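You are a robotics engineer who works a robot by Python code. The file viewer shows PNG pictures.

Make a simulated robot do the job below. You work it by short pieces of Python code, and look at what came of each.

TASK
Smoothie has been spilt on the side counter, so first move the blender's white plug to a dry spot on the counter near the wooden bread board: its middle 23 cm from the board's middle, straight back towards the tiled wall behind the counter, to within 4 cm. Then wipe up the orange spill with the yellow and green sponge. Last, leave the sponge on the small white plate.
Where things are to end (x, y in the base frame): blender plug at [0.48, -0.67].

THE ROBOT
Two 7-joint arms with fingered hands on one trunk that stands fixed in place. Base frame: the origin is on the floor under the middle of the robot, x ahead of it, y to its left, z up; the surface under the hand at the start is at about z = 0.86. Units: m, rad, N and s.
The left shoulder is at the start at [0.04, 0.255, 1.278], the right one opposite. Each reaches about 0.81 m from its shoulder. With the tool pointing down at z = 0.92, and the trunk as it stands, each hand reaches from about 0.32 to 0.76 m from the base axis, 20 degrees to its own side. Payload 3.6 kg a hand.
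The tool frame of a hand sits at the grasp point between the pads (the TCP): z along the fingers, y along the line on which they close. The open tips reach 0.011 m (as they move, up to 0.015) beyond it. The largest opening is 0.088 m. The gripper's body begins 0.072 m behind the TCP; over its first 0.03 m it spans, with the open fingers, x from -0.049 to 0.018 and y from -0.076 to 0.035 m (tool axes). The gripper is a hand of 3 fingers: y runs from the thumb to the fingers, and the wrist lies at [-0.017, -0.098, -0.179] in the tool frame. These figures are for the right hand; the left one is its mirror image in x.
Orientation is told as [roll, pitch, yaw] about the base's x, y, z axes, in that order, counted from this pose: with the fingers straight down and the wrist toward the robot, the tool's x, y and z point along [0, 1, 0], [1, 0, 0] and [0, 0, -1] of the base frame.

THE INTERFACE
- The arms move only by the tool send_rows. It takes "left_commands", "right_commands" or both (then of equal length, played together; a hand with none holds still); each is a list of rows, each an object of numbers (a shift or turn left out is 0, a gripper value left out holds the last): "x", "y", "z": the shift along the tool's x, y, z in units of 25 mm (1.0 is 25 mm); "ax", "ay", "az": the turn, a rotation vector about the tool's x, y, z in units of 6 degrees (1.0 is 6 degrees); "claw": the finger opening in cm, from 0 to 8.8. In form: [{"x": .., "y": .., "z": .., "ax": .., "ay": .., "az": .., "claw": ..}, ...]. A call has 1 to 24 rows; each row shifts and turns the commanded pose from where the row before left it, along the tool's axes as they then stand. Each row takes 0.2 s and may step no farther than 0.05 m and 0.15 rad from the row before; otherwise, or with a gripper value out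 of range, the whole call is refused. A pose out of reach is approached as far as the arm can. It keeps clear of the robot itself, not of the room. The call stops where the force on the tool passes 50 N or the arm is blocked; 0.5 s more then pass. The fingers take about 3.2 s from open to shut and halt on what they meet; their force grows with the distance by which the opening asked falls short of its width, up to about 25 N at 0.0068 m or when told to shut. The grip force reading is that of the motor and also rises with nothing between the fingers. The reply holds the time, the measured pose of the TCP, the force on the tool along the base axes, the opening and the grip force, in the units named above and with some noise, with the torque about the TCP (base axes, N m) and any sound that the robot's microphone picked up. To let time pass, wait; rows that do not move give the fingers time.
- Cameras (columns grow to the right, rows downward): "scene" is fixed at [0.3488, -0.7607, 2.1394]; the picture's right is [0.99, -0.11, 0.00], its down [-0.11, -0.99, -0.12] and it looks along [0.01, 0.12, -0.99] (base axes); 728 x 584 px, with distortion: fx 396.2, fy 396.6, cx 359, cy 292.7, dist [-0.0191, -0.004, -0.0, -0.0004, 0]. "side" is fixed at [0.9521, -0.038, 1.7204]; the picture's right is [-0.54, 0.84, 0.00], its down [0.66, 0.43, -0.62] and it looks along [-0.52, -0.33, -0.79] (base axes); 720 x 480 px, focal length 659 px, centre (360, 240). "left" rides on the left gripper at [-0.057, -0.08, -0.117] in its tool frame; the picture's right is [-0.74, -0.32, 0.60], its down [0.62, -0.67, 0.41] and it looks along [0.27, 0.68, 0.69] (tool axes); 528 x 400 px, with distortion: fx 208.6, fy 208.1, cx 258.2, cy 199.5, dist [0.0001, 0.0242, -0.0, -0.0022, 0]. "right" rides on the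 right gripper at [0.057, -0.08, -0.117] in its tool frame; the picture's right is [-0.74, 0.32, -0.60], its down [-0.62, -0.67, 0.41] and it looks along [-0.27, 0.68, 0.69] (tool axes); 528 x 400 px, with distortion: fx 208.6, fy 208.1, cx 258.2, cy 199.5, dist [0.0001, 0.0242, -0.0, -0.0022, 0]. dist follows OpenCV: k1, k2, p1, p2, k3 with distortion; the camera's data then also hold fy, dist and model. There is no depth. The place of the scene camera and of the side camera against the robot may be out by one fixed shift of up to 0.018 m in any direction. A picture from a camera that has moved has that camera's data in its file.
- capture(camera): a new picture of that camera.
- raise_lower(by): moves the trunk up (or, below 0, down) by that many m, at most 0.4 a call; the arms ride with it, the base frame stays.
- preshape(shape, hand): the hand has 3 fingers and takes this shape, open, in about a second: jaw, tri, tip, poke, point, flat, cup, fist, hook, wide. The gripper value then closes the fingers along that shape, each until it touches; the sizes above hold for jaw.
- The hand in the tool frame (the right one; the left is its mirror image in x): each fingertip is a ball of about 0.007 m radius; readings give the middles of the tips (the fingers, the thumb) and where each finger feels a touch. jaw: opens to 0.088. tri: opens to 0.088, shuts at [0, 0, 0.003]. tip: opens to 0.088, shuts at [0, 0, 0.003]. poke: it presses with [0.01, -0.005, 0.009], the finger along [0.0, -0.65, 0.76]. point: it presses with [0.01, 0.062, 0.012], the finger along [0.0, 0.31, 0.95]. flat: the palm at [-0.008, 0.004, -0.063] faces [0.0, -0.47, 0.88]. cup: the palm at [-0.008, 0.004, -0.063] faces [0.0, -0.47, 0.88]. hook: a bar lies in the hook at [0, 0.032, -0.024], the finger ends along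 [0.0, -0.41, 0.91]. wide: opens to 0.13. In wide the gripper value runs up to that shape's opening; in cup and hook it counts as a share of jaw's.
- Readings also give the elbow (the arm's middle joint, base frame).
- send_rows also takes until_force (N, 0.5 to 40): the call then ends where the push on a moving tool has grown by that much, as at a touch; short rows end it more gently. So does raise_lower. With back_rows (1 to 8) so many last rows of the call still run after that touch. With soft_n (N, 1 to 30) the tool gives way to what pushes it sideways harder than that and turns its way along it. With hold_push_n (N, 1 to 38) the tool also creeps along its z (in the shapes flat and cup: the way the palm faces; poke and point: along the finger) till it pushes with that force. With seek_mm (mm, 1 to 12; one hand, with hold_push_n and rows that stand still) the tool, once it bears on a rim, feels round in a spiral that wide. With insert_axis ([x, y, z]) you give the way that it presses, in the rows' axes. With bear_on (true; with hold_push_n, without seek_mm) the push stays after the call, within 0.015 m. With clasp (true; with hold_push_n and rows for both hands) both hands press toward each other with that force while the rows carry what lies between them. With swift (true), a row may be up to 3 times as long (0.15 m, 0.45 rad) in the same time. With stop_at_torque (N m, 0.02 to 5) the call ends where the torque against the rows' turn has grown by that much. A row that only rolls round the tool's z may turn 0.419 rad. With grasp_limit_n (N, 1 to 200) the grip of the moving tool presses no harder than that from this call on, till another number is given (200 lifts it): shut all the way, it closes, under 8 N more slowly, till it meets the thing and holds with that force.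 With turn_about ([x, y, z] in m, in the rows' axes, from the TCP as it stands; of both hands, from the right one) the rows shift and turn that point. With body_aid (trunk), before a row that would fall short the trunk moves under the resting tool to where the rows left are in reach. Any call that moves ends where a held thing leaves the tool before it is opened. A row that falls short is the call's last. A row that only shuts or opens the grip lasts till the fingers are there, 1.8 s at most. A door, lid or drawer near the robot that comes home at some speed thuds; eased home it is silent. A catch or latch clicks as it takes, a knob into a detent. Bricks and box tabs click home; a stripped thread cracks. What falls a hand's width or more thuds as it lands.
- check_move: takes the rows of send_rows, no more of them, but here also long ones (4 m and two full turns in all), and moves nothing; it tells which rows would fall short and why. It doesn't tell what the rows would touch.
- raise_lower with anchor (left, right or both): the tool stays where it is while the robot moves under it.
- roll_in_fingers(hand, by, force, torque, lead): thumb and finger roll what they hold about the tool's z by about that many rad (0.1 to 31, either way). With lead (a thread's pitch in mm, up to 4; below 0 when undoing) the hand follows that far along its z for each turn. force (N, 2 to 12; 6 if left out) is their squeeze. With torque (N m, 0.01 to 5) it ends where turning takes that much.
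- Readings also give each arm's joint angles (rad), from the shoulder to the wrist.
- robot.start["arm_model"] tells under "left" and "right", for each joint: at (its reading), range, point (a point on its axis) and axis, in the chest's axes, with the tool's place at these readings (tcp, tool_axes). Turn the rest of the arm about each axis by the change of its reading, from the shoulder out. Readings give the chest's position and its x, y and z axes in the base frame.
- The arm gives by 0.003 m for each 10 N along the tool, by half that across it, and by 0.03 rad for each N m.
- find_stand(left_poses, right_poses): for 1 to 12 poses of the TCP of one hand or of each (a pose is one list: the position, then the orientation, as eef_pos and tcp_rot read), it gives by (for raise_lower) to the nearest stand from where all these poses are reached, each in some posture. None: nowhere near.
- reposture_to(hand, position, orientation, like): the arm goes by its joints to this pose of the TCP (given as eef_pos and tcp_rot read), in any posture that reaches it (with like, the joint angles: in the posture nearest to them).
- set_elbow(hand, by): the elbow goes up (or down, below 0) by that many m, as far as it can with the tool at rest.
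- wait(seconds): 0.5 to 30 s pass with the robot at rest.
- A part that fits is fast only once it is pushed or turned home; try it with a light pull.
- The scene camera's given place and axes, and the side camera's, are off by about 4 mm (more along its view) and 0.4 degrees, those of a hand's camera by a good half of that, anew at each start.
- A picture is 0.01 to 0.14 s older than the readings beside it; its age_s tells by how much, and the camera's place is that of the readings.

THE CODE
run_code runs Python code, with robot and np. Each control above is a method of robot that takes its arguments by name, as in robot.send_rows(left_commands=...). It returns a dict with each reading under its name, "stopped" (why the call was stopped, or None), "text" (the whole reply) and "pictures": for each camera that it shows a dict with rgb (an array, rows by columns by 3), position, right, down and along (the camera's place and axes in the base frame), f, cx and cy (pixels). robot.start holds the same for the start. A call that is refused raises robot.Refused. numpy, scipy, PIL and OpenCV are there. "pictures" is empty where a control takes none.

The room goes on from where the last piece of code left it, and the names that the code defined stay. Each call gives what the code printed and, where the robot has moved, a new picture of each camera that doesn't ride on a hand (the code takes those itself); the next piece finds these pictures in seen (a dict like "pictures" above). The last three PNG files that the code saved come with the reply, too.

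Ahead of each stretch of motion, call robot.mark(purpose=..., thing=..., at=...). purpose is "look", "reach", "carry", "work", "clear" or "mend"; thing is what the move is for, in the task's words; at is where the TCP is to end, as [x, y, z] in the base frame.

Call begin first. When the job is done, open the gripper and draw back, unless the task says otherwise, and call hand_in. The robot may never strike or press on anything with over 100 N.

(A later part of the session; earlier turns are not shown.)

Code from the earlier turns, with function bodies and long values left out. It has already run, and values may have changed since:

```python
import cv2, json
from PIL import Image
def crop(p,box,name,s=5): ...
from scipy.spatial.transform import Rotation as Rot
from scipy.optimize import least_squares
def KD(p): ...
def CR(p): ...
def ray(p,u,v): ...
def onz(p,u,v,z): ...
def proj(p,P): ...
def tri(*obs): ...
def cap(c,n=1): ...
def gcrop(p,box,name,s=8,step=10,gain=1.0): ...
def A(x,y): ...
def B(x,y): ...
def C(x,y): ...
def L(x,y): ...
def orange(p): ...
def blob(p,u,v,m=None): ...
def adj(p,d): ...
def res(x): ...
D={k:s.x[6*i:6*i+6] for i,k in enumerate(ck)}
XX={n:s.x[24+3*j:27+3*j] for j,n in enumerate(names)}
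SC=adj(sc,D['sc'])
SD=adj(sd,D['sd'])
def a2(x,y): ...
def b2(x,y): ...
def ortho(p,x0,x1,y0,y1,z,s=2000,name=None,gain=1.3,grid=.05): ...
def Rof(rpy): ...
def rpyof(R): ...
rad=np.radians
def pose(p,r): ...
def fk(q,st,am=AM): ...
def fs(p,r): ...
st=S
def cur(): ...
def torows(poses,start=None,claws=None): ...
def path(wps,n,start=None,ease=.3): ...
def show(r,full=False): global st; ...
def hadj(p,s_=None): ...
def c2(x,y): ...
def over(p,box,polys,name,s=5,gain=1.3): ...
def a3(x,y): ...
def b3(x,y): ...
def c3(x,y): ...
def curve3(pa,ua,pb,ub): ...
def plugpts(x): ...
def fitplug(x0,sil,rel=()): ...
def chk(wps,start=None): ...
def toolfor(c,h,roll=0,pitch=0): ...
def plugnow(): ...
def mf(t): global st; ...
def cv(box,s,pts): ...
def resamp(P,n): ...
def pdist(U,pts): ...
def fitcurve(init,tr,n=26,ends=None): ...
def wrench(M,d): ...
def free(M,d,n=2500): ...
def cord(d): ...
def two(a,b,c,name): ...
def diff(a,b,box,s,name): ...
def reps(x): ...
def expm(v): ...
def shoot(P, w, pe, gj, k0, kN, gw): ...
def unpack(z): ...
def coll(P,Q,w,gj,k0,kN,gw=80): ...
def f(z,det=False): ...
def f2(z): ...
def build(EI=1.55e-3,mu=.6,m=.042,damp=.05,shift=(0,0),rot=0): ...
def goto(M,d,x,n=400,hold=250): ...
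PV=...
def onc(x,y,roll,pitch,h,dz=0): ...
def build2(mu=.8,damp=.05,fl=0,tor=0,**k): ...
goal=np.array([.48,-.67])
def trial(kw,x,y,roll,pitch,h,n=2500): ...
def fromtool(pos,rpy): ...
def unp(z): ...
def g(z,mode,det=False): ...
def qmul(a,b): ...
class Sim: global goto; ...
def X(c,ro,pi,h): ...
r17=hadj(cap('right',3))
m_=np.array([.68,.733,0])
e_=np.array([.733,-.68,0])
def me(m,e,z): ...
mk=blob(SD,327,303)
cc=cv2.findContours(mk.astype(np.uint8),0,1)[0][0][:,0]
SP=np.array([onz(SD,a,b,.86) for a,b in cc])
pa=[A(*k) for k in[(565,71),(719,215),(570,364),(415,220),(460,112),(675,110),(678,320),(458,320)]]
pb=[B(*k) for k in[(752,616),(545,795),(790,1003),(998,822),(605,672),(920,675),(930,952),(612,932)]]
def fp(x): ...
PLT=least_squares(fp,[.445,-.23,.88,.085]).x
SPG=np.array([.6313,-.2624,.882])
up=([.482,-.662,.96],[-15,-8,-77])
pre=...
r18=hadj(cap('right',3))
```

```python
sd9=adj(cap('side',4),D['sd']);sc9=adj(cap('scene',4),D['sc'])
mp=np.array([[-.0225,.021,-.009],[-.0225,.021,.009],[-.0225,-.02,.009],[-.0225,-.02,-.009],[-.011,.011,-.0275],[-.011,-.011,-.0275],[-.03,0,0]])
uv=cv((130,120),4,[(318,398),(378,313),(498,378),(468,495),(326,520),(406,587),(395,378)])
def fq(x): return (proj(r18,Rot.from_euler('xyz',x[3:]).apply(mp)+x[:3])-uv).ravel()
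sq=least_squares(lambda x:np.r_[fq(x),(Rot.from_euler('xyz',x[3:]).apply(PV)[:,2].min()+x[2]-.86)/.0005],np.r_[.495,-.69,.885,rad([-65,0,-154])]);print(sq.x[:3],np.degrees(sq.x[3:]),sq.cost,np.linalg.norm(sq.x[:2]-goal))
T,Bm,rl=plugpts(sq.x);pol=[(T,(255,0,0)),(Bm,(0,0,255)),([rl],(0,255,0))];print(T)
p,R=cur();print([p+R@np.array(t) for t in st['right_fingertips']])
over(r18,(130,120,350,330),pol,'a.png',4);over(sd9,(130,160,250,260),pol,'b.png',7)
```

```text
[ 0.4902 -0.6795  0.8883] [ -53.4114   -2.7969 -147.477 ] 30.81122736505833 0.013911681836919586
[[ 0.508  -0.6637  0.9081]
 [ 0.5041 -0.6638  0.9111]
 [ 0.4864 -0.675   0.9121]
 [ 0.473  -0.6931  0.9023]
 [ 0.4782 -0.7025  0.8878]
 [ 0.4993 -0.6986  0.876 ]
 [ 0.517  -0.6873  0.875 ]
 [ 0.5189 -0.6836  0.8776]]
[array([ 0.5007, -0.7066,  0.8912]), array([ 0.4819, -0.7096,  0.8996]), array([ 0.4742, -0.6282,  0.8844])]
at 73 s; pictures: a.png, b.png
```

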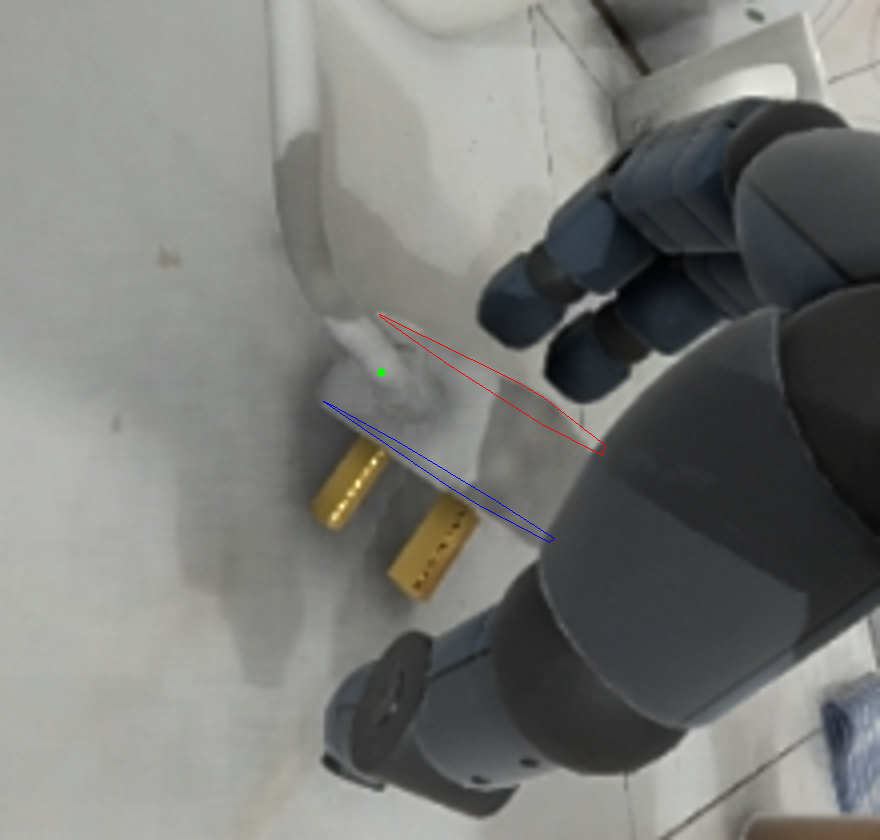

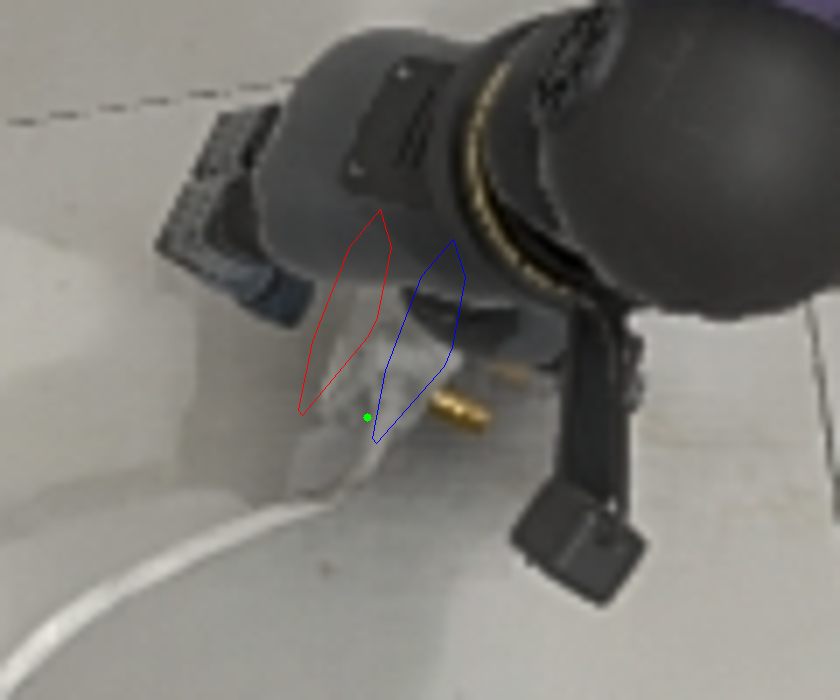

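```python
robot.mark(purpose='clear',thing="blender's white plug",at=[.485,-.662,.96])
ps=path([([.484,-.671,.925],[-20,-9,-77]),([.485,-.662,.96],[-12,-5,-63])],5,ease=.2)
show(robot.send_rows(right_commands=torows(ps,claws=[7.2,7.8,8.4,8.8,8.8])))
ps=path([([.535,-.47,.98],[-4,0,25]),([.628,-.272,.945],[-3,0,99.5])],24,ease=.17)
rows=torows(ps,claws=[8.8]*24);print(max(np.linalg.norm([r['ax'],r['ay'],r['az']]) for r in rows)*rad(6))
c=robot.check_move(right_commands=rows);print(c['text'][:200])
if 'every row is in reach' in c['text']:
    robot.mark(purpose='reach',thing='yellow and green sponge',at=[.631,-.262,.882])
    show(robot.send_rows(right_commands=rows))
    r19=hadj(cap('right',3));SPc=np.array([XX['sp_'+k] for k in 'abcd'])
    over(r19,(60,120,350,380),[(SPc,(255,0,0)),(SPc*[1,1,0]+[0,0,.86],(0,0,255))],'a.png',3)
    sd10=adj(cap('side',3),D['sd']);over(sd10,(130,160,250,260),pol,'b.png',6)
```

```text
stopped None t 74.7 pos [0.4864, -0.6625, 0.9602] rot [-12.   -5.2 -62.9] F [-0.2, -1.3, -0.8] w 0.088 g 0.0 elbow [0.1637, -0.5375, 1.1731] q [-0.002, 1.983, 0.065, 1.606, 1.192, -1.319, 1.272]
0.13608778393430873
every row is in reach
right fingertips at the last pose, as now bent (base frame): [[0.611, -0.223, 0.94], [0.631, -0.219, 0.941], [0.638, -0.323, 0.943]]
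stopped None t 80.0 pos [0.6284, -0.2719, 0.9448] rot [-2.8  0.1 99.2] F [-0.2, 0.1, -0.5] w 0.088 g 0.1 elbow [0.363, -0.415, 1.1341] q [-1.004, 2.517, 1.094, 0.97, 2.594, -1.417, -1.553]
at 80 s; pictures: scene, side, a.png, b.png
```

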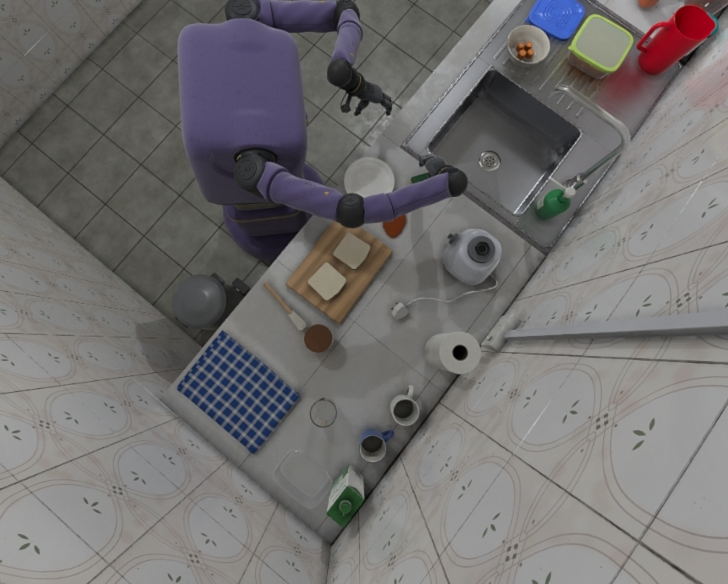

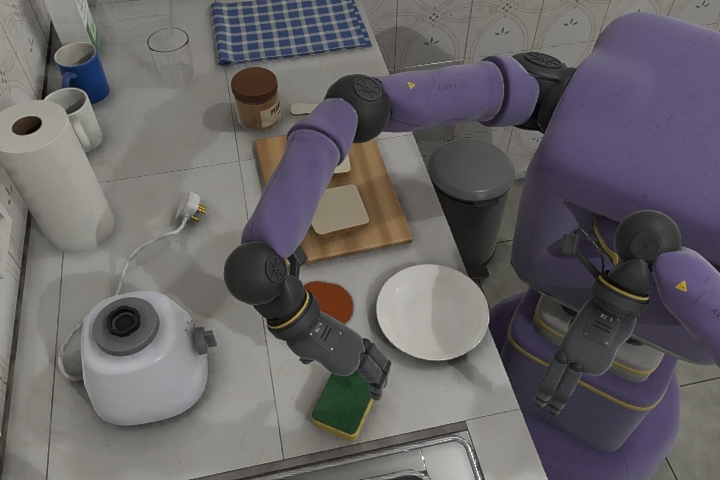

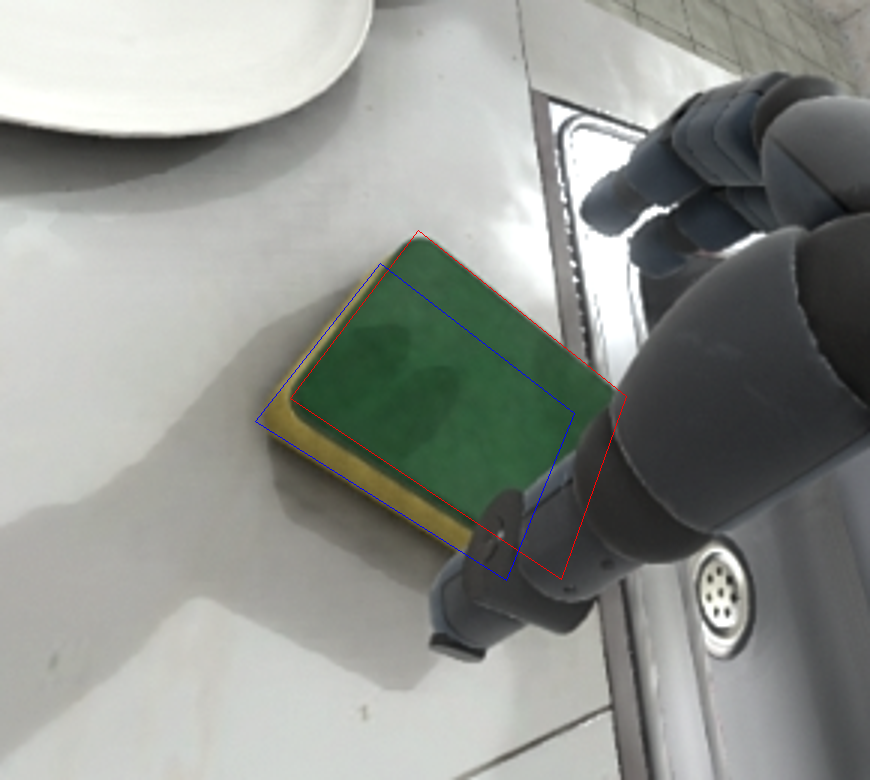

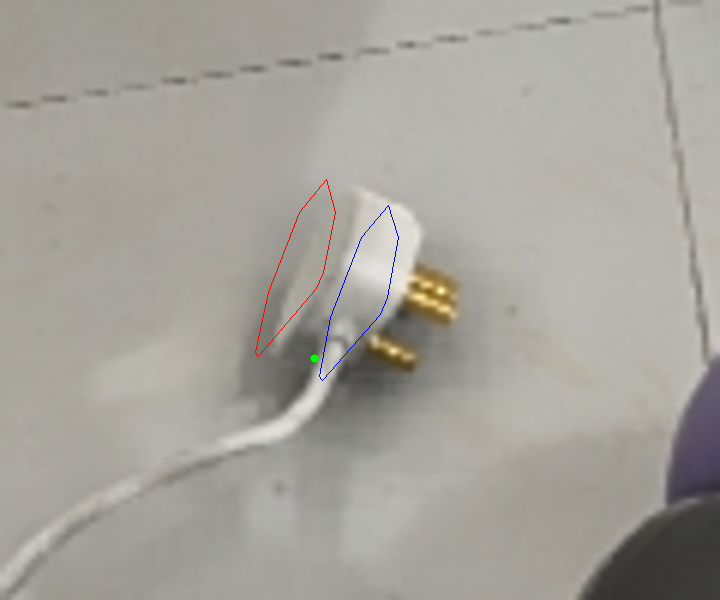

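```python
ps=path([([.6308,-.2635,.912],[-1,0,99.5]),([.6313,-.2628,.8815],[0,0,99.5])],6)
rows=torows(ps)
c=robot.check_move(right_commands=rows);print(c['text'][:200])
if 'every row is in reach' in c['text']:
    show(robot.send_rows(right_commands=rows))
    p,R=cur()
    if np.linalg.norm(p-[.6313,-.2628,.8815])<.004:
        show(robot.send_rows(right_commands=[dict(claw=4.8)],grasp_limit_n=16));print(st.get('right_touch'),st['right_fingertips'])
    r20=hadj(cap('right',3));over(r20,(60,100,380,400),[(SPc,(255,0,0)),(SPc*[1,1,0]+[0,0,.86],(0,0,255))],'a.png',3)
```

```text
every row is in reach
right fingertips at the last pose, as now bent (base frame): [[0.614, -0.214, 0.877], [0.634, -0.21, 0.877], [0.641, -0.313, 0.88]]
stopped None t 81.7 pos [0.6321, -0.2628, 0.8813] rot [-0.1 -0.3 99.6] F [-0.2, -0.6, 0.3] w 0.088 g 0.0 elbow [0.3748, -0.4089, 1.094] q [-1.157, 2.546, 1.166, 0.923, 2.532, -1.391, -1.571]
stopped None t 83.3 pos [0.6313, -0.2635, 0.8813] rot [-0.1 -0.3 99.5] F [0.5, -0.1, -0.7] w 0.0357 g 4.3 elbow [0.3748, -0.4089, 1.094] q [-1.159, 2.545, 1.166, 0.927, 2.532, -1.389, -1.571]
None [[0.0095, 0.024, 0.0038], [-0.0099, 0.0239, 0.0035], [-0.0001, -0.0278, 0.0028]]
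at 83 s; pictures: scene, side, a.png
```

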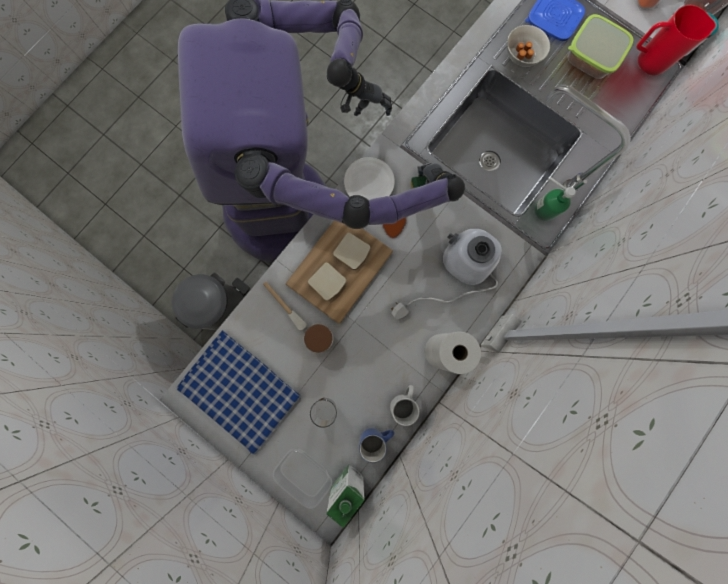

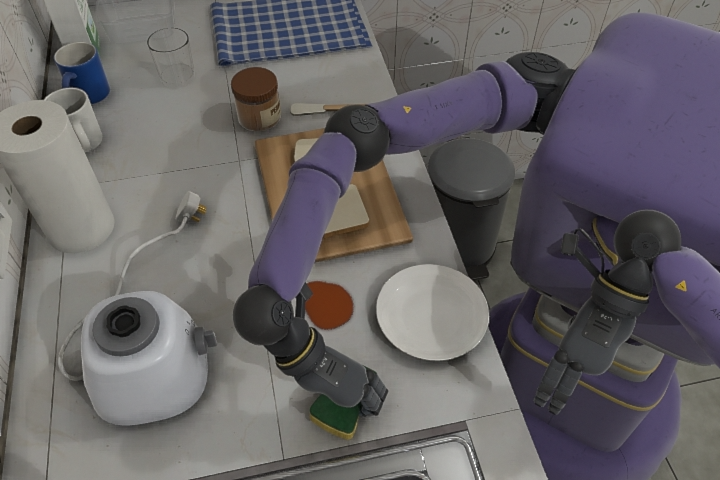

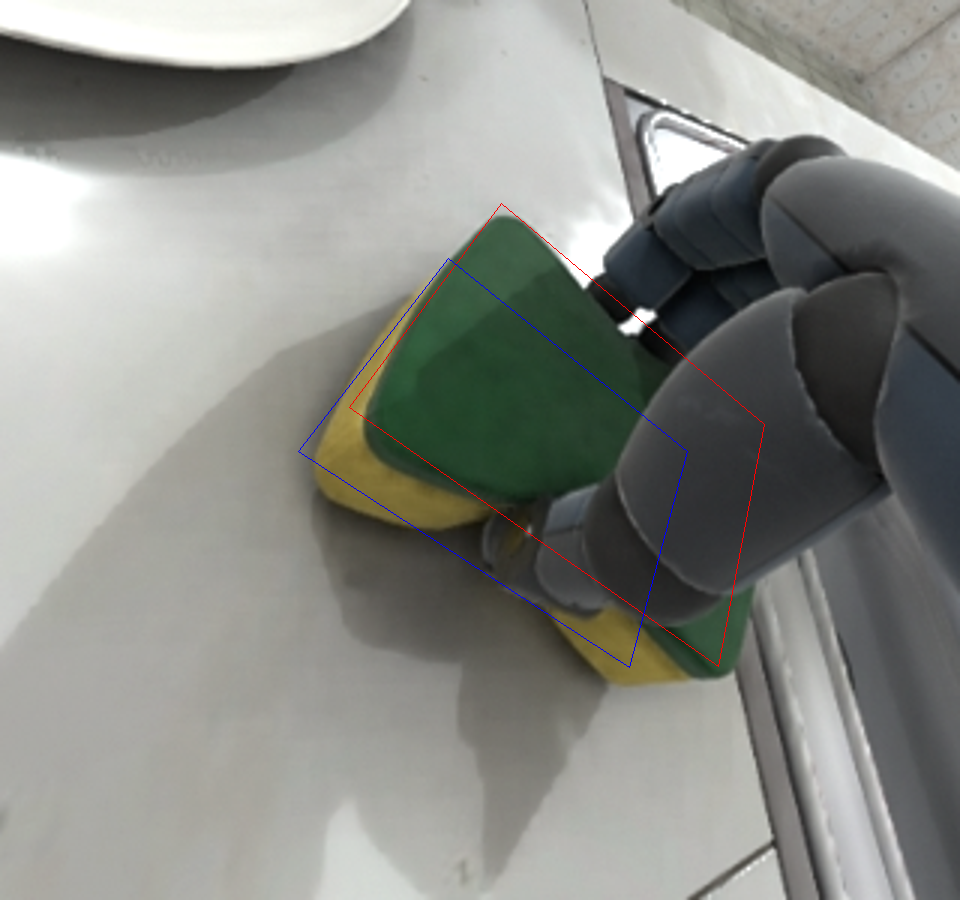

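```python
P0=me(.158,.632,.887)
robot.mark(purpose='carry',thing='yellow and green sponge',at=[float(v) for v in P0])
ps=path([([.626,-.268,.903],[0,0,93]),([.59,-.302,.905],[0,0,60]),(P0,[0,0,47])],11,ease=.25)
rows=torows(ps)
c=robot.check_move(right_commands=rows);print(c['text'][:200])
if 'every row is in reach' in c['text']:
    show(robot.send_rows(right_commands=rows));print(st.get('right_touch'),st['right_fingertips'])
    r21=hadj(cap('right',3));gcrop(r21,(0,0,528,400),'a.png',2,50,1.2)
    gcrop(cap('side',3),(220,220,440,440),'b.png',4,20,1.3)
```

```text
every row is in reach
right fingertips at the last pose, as now bent (base frame): [[0.58, -0.289, 0.884], [0.595, -0.303, 0.884], [0.551, -0.335, 0.884]]
stopped None t 86.1 pos [0.5707, -0.3137, 0.8881] rot [ 0.1  0.1 47.3] F [-0.2, 0.1, -0.1] w 0.0406 g 0.1 elbow [0.2601, -0.509, 1.1454] q [-0.691, 2.112, 0.73, 1.744, 2.133, -0.663, -0.459]
None [[0.0098, 0.0247, 0.0039], [-0.0101, 0.0249, 0.004], [0.0001, -0.0349, 0.002]]
at 86 s; pictures: scene, side, a.png, b.png
```

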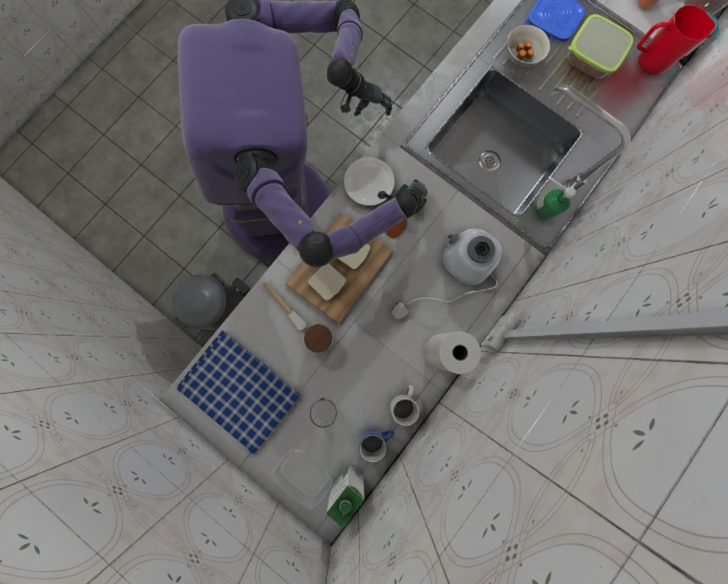

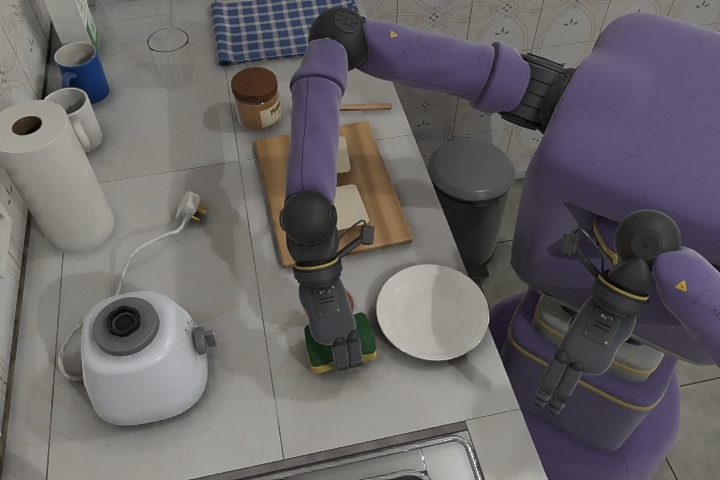

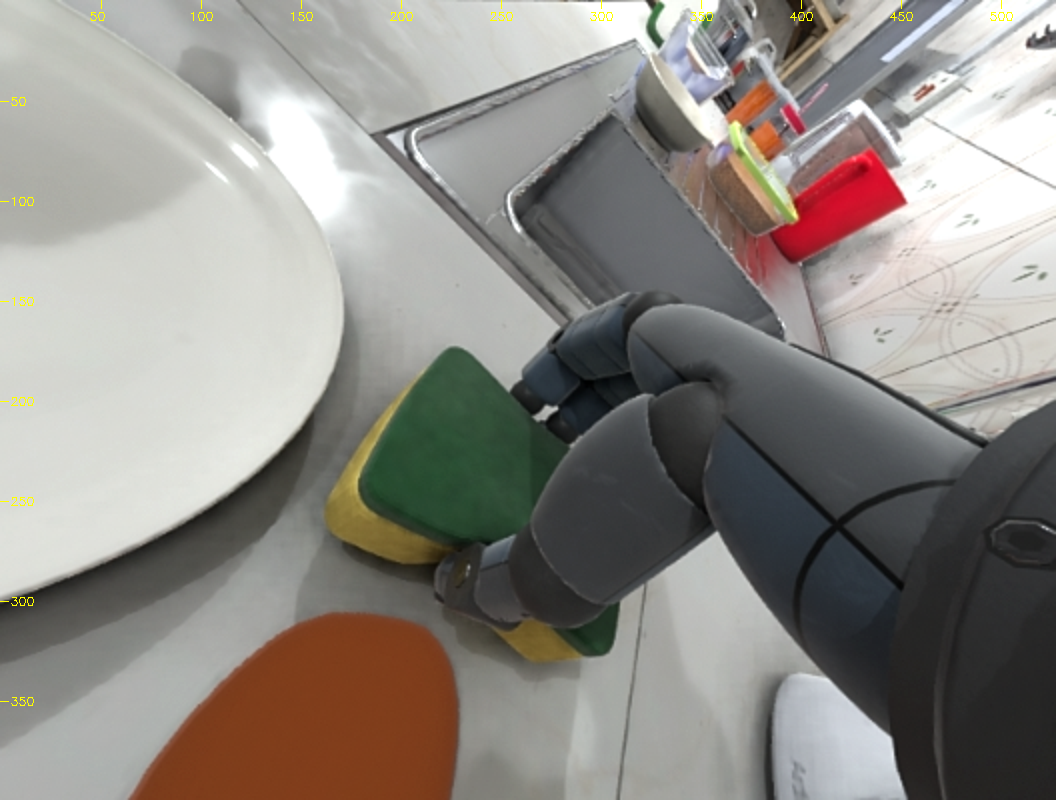

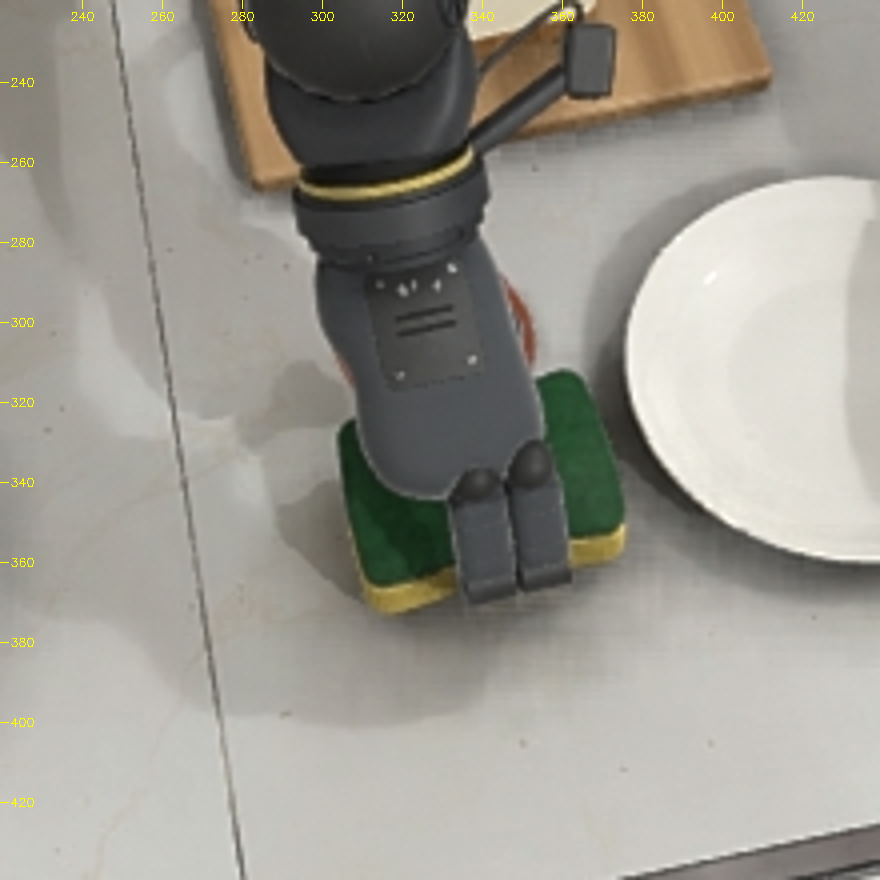

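```python
robot.mark(purpose='work',thing='orange spill',at=[float(v) for v in me(.04,.632,.877)])
ps=path([(me(.155,.632,.877),[0,0,47])],4)
show(robot.send_rows(right_commands=torows(ps,claws=[3.2]*4)+[{}]*3,grasp_limit_n=12));print(st.get('right_mean force'),st.get('right_touch'),st['right_fingertips'])
r22=hadj(cap('right',3));gcrop(r22,(0,0,528,400),'a.png',2,50,1.2)
```

```text
stopped None t 87.9 pos [0.5699, -0.3141, 0.8772] rot [ 0.  -0.1 46.9] F [0.1, 0.3, 1.1] w 0.0343 g 5.6 elbow [0.2601, -0.5131, 1.1461] q [-0.707, 2.107, 0.719, 1.751, 2.121, -0.637, -0.456]
[-0.06, 0.52, 1.55] None [[0.0098, 0.0218, 0.0041], [-0.0095, 0.0228, 0.0046], [0.0, -0.0318, 0.0033]]
at 88 s; pictures: scene, side, a.png
```

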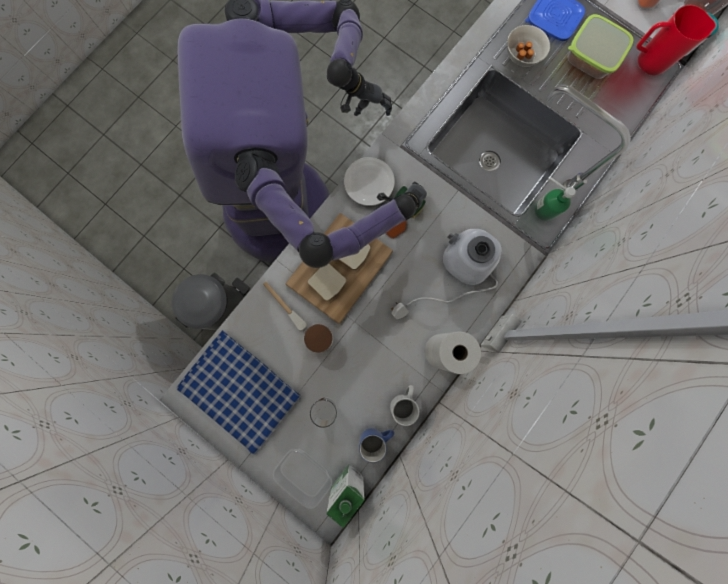

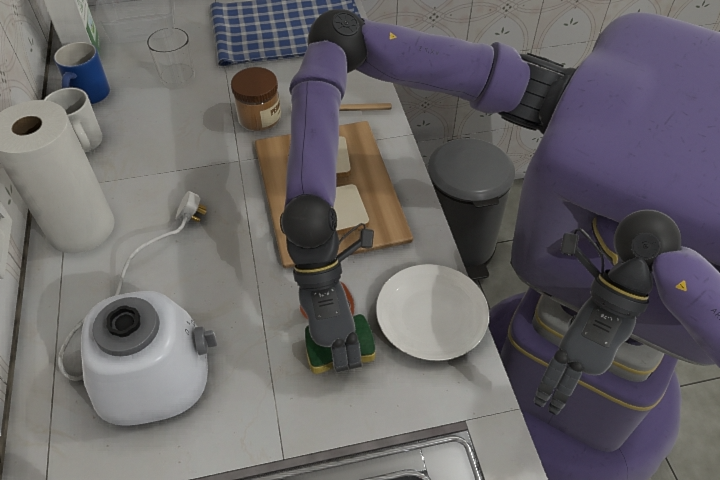

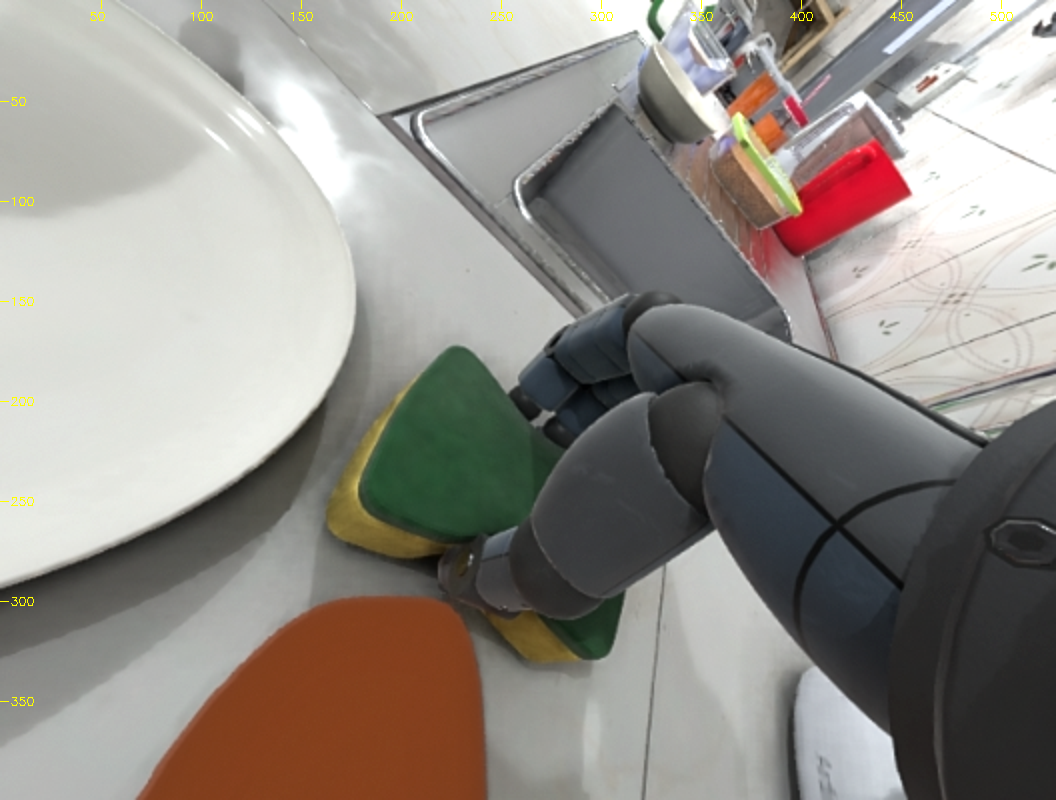

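```python
def stroke(pts,ns,yaw=47):
    ps=[];s0=cur()
    for q,n in zip(pts,ns):
        ps+=path([(me(*k),[0,0,yaw]) for k in q],n,start=s0,ease=.25);s0=ps[-1]
    return torows(ps)
rows=stroke([[(.14,.631,.8752),(.04,.630,.875)],[(.15,.631,.875)]],[12,12])
c=robot.check_move(right_commands=rows);print(c['text'][:200])
if 'every row is in reach' in c['text']:
    show(robot.send_rows(right_commands=rows));print(st.get('right_touch'),st['right_fingertips'])
    r23=hadj(cap('right',3));gcrop(r23,(0,0,528,400),'a.png',2,50,1.2)
    gcrop(cap('scene',3),(340,160,450,260),'b.png',7,20,1.4)
```

```text
every row is in reach
right fingertips at the last pose, as now bent (base frame): [[0.573, -0.297, 0.869], [0.587, -0.311, 0.869], [0.543, -0.344, 0.871]]
stopped None t 93.2 pos [0.5646, -0.3201, 0.8751] rot [ 0.  -0.1 46.9] F [-0.7, -0.8, 1.2] w 0.032 g 1.2 elbow [0.2528, -0.5167, 1.1437] q [-0.684, 2.084, 0.695, 1.768, 2.119, -0.639, -0.466]
None [[0.0105, 0.0213, 0.0045], [-0.0096, 0.0208, 0.004], [0.0, -0.03, 0.0029]]
at 93 s; pictures: scene, side, a.png, b.png
```

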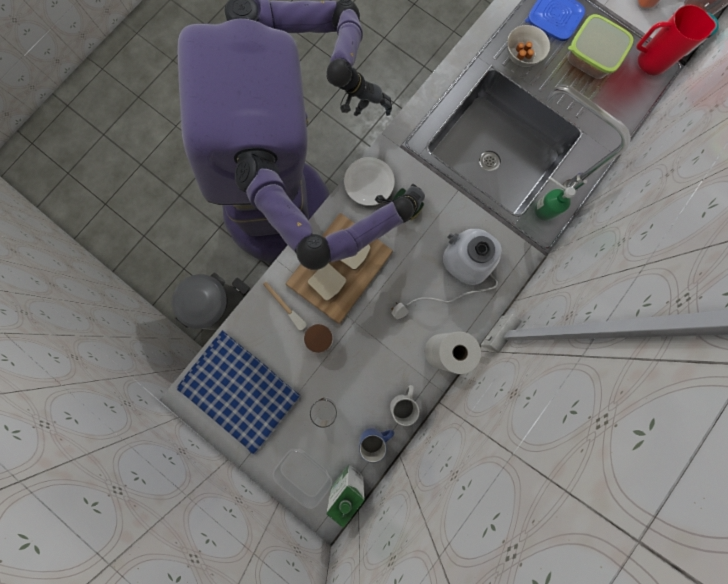

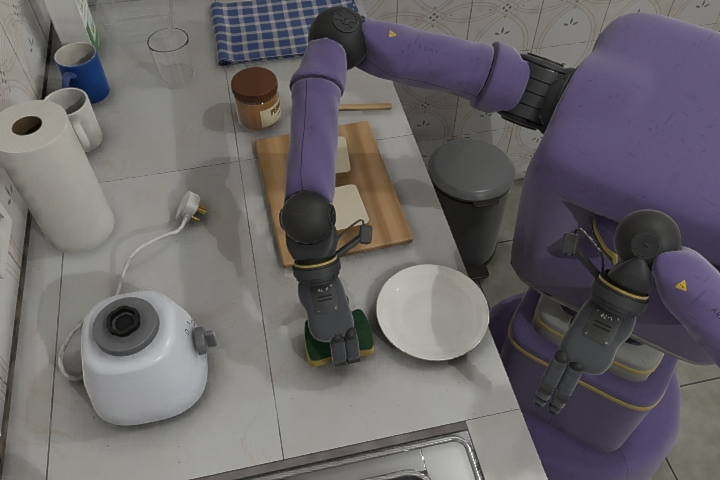

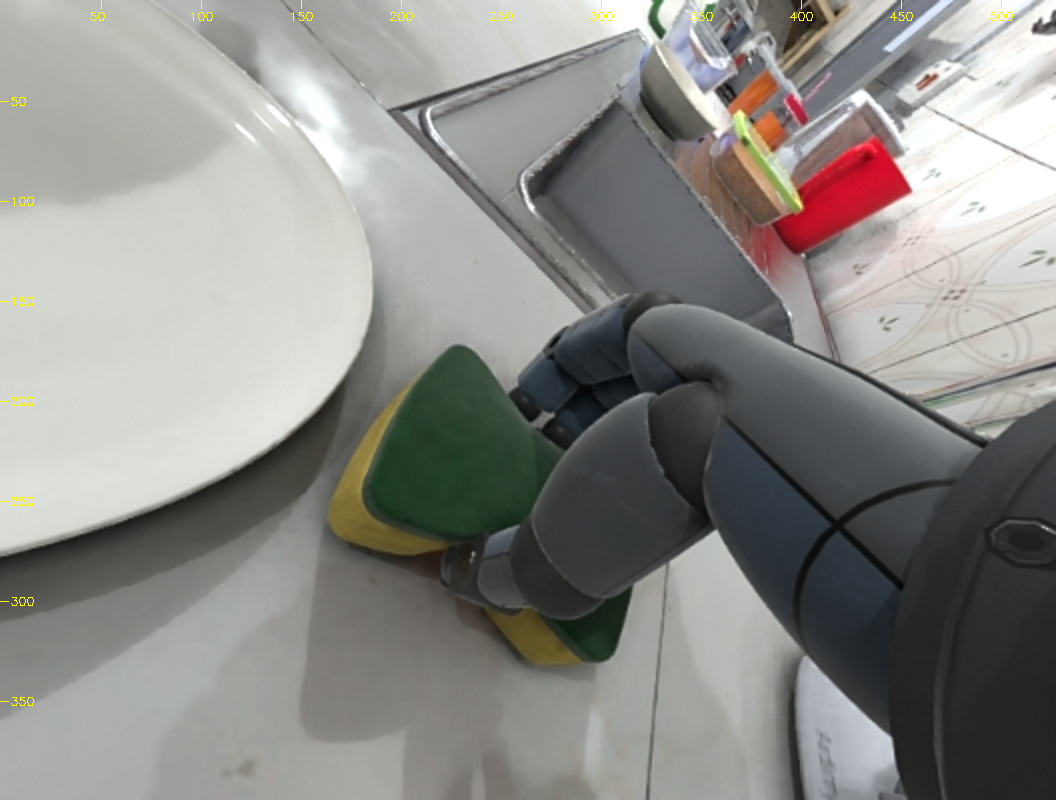

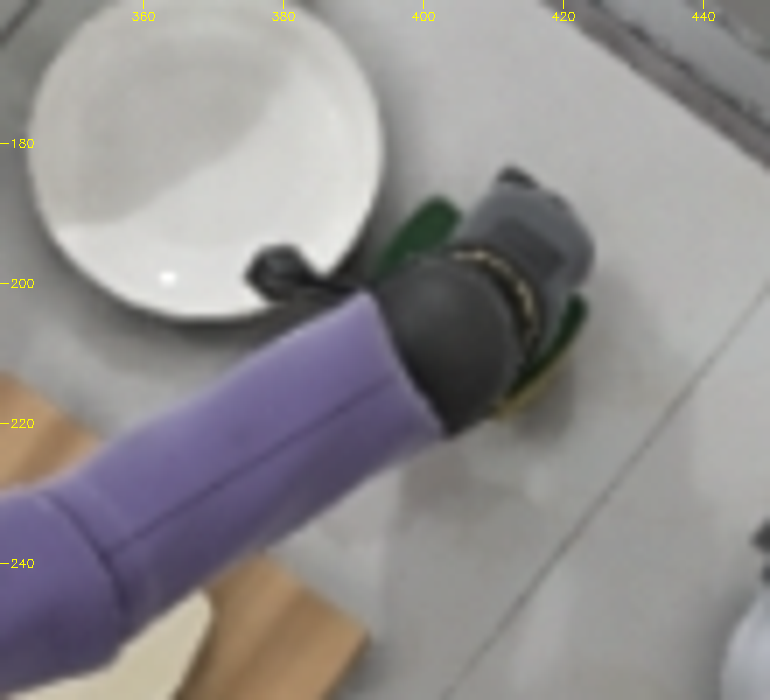

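```python
def redmap(p,k=10):
    a=cv2.GaussianBlur(p['rgb'].astype(np.float32),(0,0),1.0);v=(a[...,0]-a[...,1])/(a.mean(-1)+10)*128
    q=dict(p);q['rgb']=np.repeat(np.clip(90+k*v,0,255).astype(np.uint8)[...,None],3,-1);return q
def memap(p,s=3000):
    ms=np.arange(.23,-.03,-1/s);es=np.arange(.54,.72,1/s);E_,M_=np.meshgrid(es,ms);P=M_[...,None]*m_+E_[...,None]*e_+[0,0,.86]
    uv=proj(p,P.reshape(-1,3)).reshape(E_.shape+(2,)).astype(np.float32);im=cv2.remap(p['rgb'],uv[...,0],uv[...,1],cv2.INTER_LINEAR)
    cv2.polylines(im,[np.c_[(SP@e_-.54)*s,(.23-SP@m_)*s].astype(np.int32)],True,(0,120,255),1)
    for m in np.arange(0,.22,.04): cv2.putText(im,'%.2f'%m,(0,int((.23-m)*s)+4),0,.4,(255,255,0),1)
    for e in np.arange(.56,.71,.04): cv2.putText(im,'%.2f'%e,(int((e-.54)*s)-14,12),0,.4,(255,255,0),1)
    return im
r23=hadj(cap('right',8));sc10=adj(cap('scene',8),D['sc'])
Image.fromarray(np.hstack([memap(redmap(r23)),memap(redmap(sc10))])).save('a.png')
```

```text
at 93 s; pictures: a.png
```

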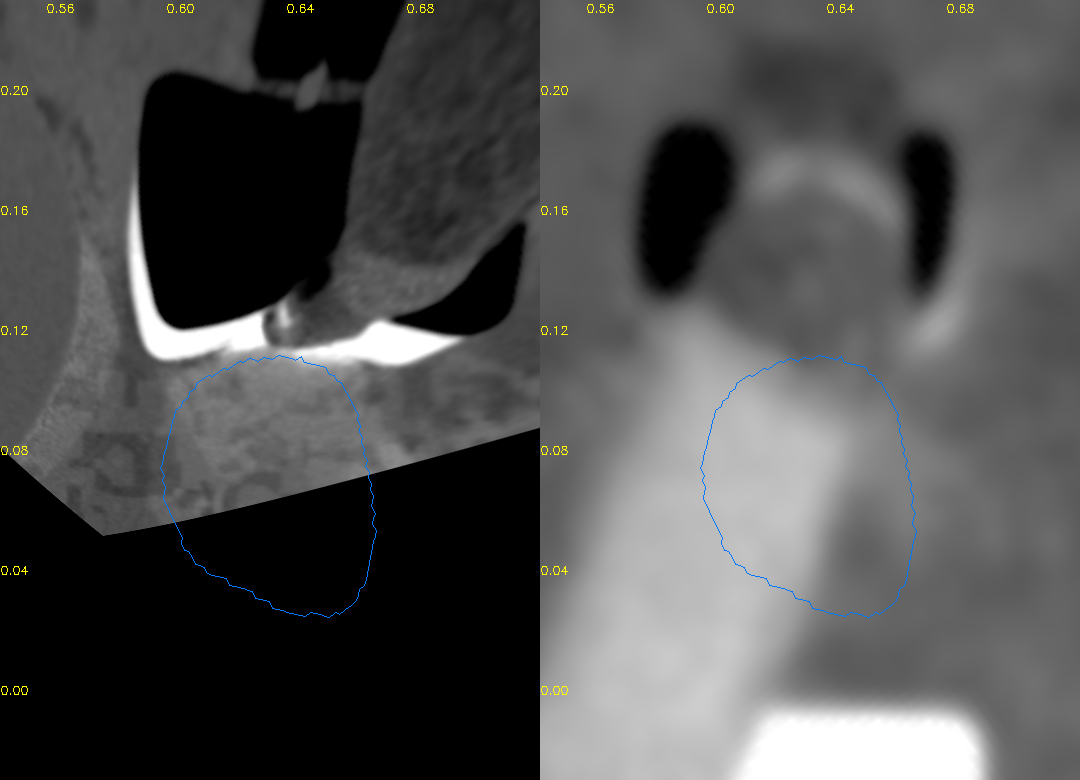

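```python
rows=stroke([[(.135,.631,.8742),(.038,.631,.874)],[(.185,.632,.874)]],[11,13])
rows[0]['claw']=2.7
show(robot.send_rows(right_commands=rows));print(st.get('right_touch'),st['right_fingertips'])
r24=hadj(cap('right',8));gcrop(r24,(0,0,528,400),'b.png',2,50,1.2);sc11=adj(cap('scene',8),D['sc'])
Image.fromarray(np.hstack([memap(redmap(r24)),memap(redmap(sc11))])).save('a.png')
```

```text
stopped None t 98.4 pos [0.5894, -0.2938, 0.8739] rot [-0.1  0.3 47.3] F [-0.5, -0.5, 1.6] w 0.0286 g 4.9 elbow [0.2819, -0.4961, 1.1491] q [-0.752, 2.208, 0.73, 1.686, 2.176, -0.604, -0.466]
None [[0.0099, 0.0196, 0.0033], [-0.0094, 0.0191, 0.0027], [0.0001, -0.027, 0.002]]
at 98 s; pictures: scene, side, b.png, a.png
```

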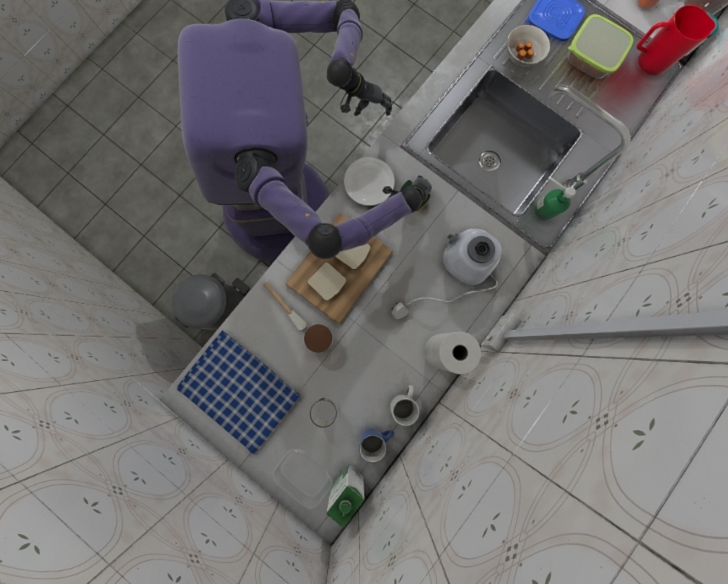

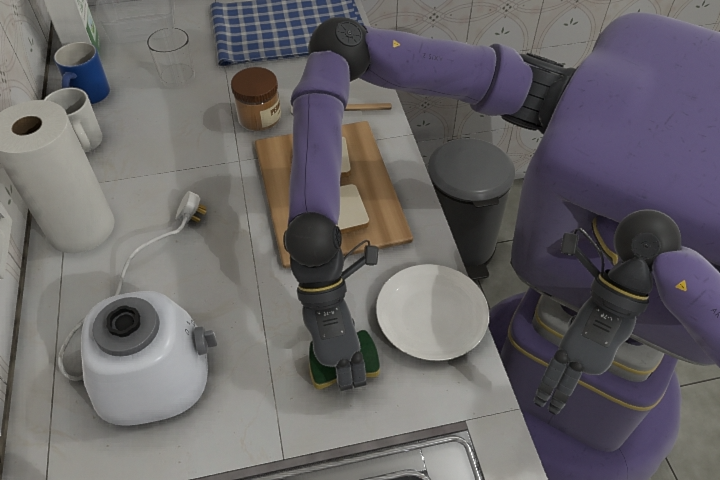

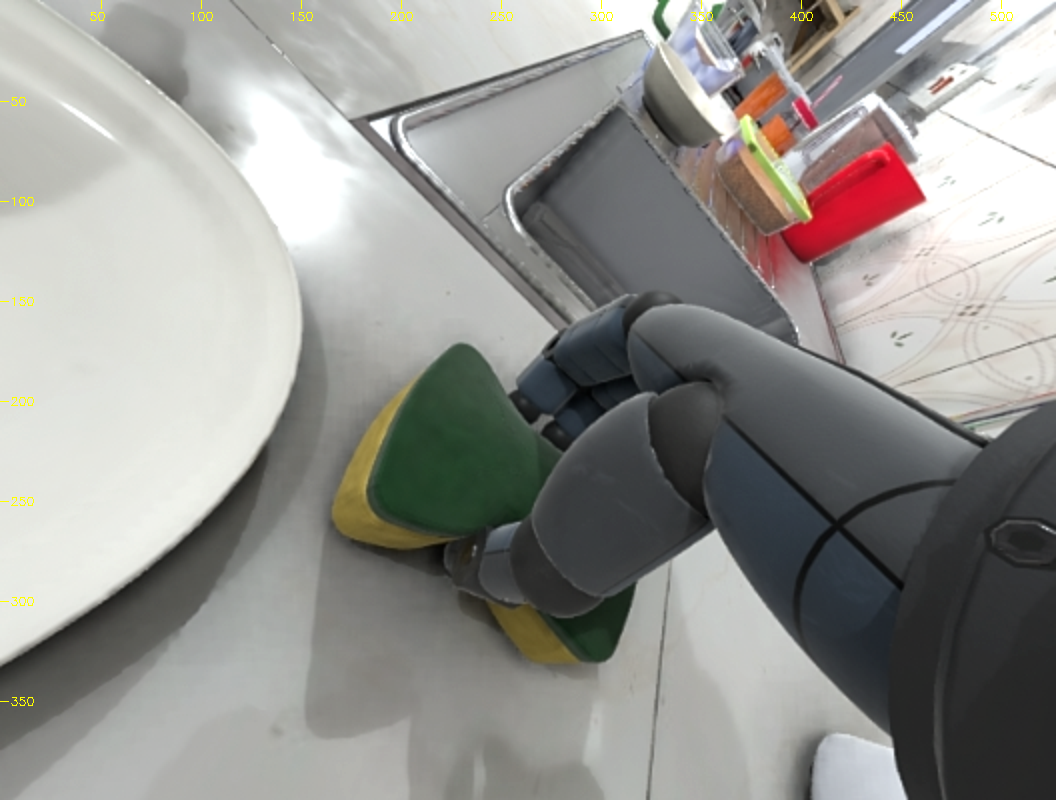

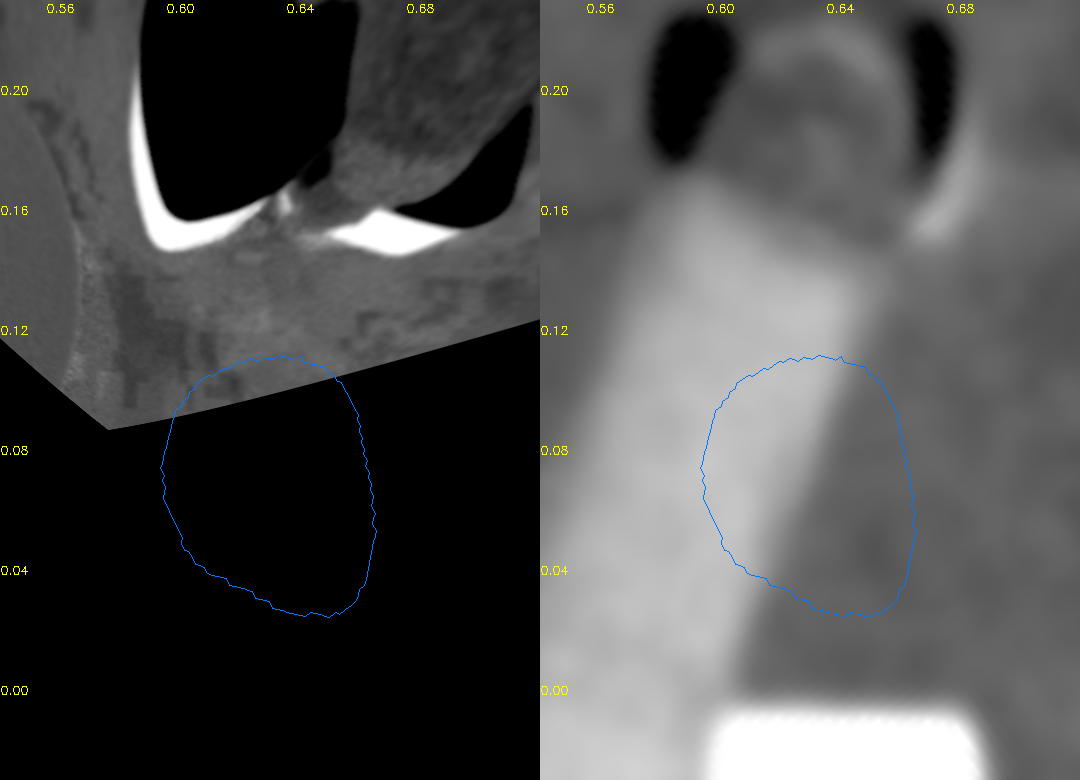

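```python
robot.mark(purpose='carry',thing='yellow and green sponge',at=[.445,-.23,.886])
ps=path([([.578,-.289,.912],[0,0,47]),([.51,-.259,.93],[0,0,46]),([.456,-.235,.92],[0,0,45]),([.446,-.2295,.9],[0,0,45])],11)
rows=torows(ps)
c=robot.check_move(right_commands=rows);print(c['text'][:200])
if 'every row is in reach' in c['text']:
    show(robot.send_rows(right_commands=rows))
    r25=hadj(cap('right',3));gcrop(r25,(0,0,528,400),'b.png',2,50,1.2);sc12=adj(cap('scene',8),D['sc']);sd12=adj(cap('side',8),D['sd'])
    Image.fromarray(np.hstack([memap(redmap(sd12)),memap(redmap(sc12))])).save('a.png')
    gcrop(sd12,(250,220,500,440),'c.png',4,20,1.3)
```

```text
every row is in reach
right fingertips at the last pose, as now bent (base frame): [[0.453, -0.209, 0.895], [0.467, -0.223, 0.895], [0.427, -0.249, 0.896]]
stopped None t 101.8 pos [0.4467, -0.2302, 0.8993] rot [ 0.1 -0.3 45.1] F [-0.1, 0.3, -0.7] w 0.0286 g 5.3 elbow [0.2121, -0.5139, 1.1985] q [-0.265, 2.138, 0.4, 2.353, 1.593, -0.487, 0.36]
at 102 s; pictures: scene, side, b.png, a.png, c.png
```

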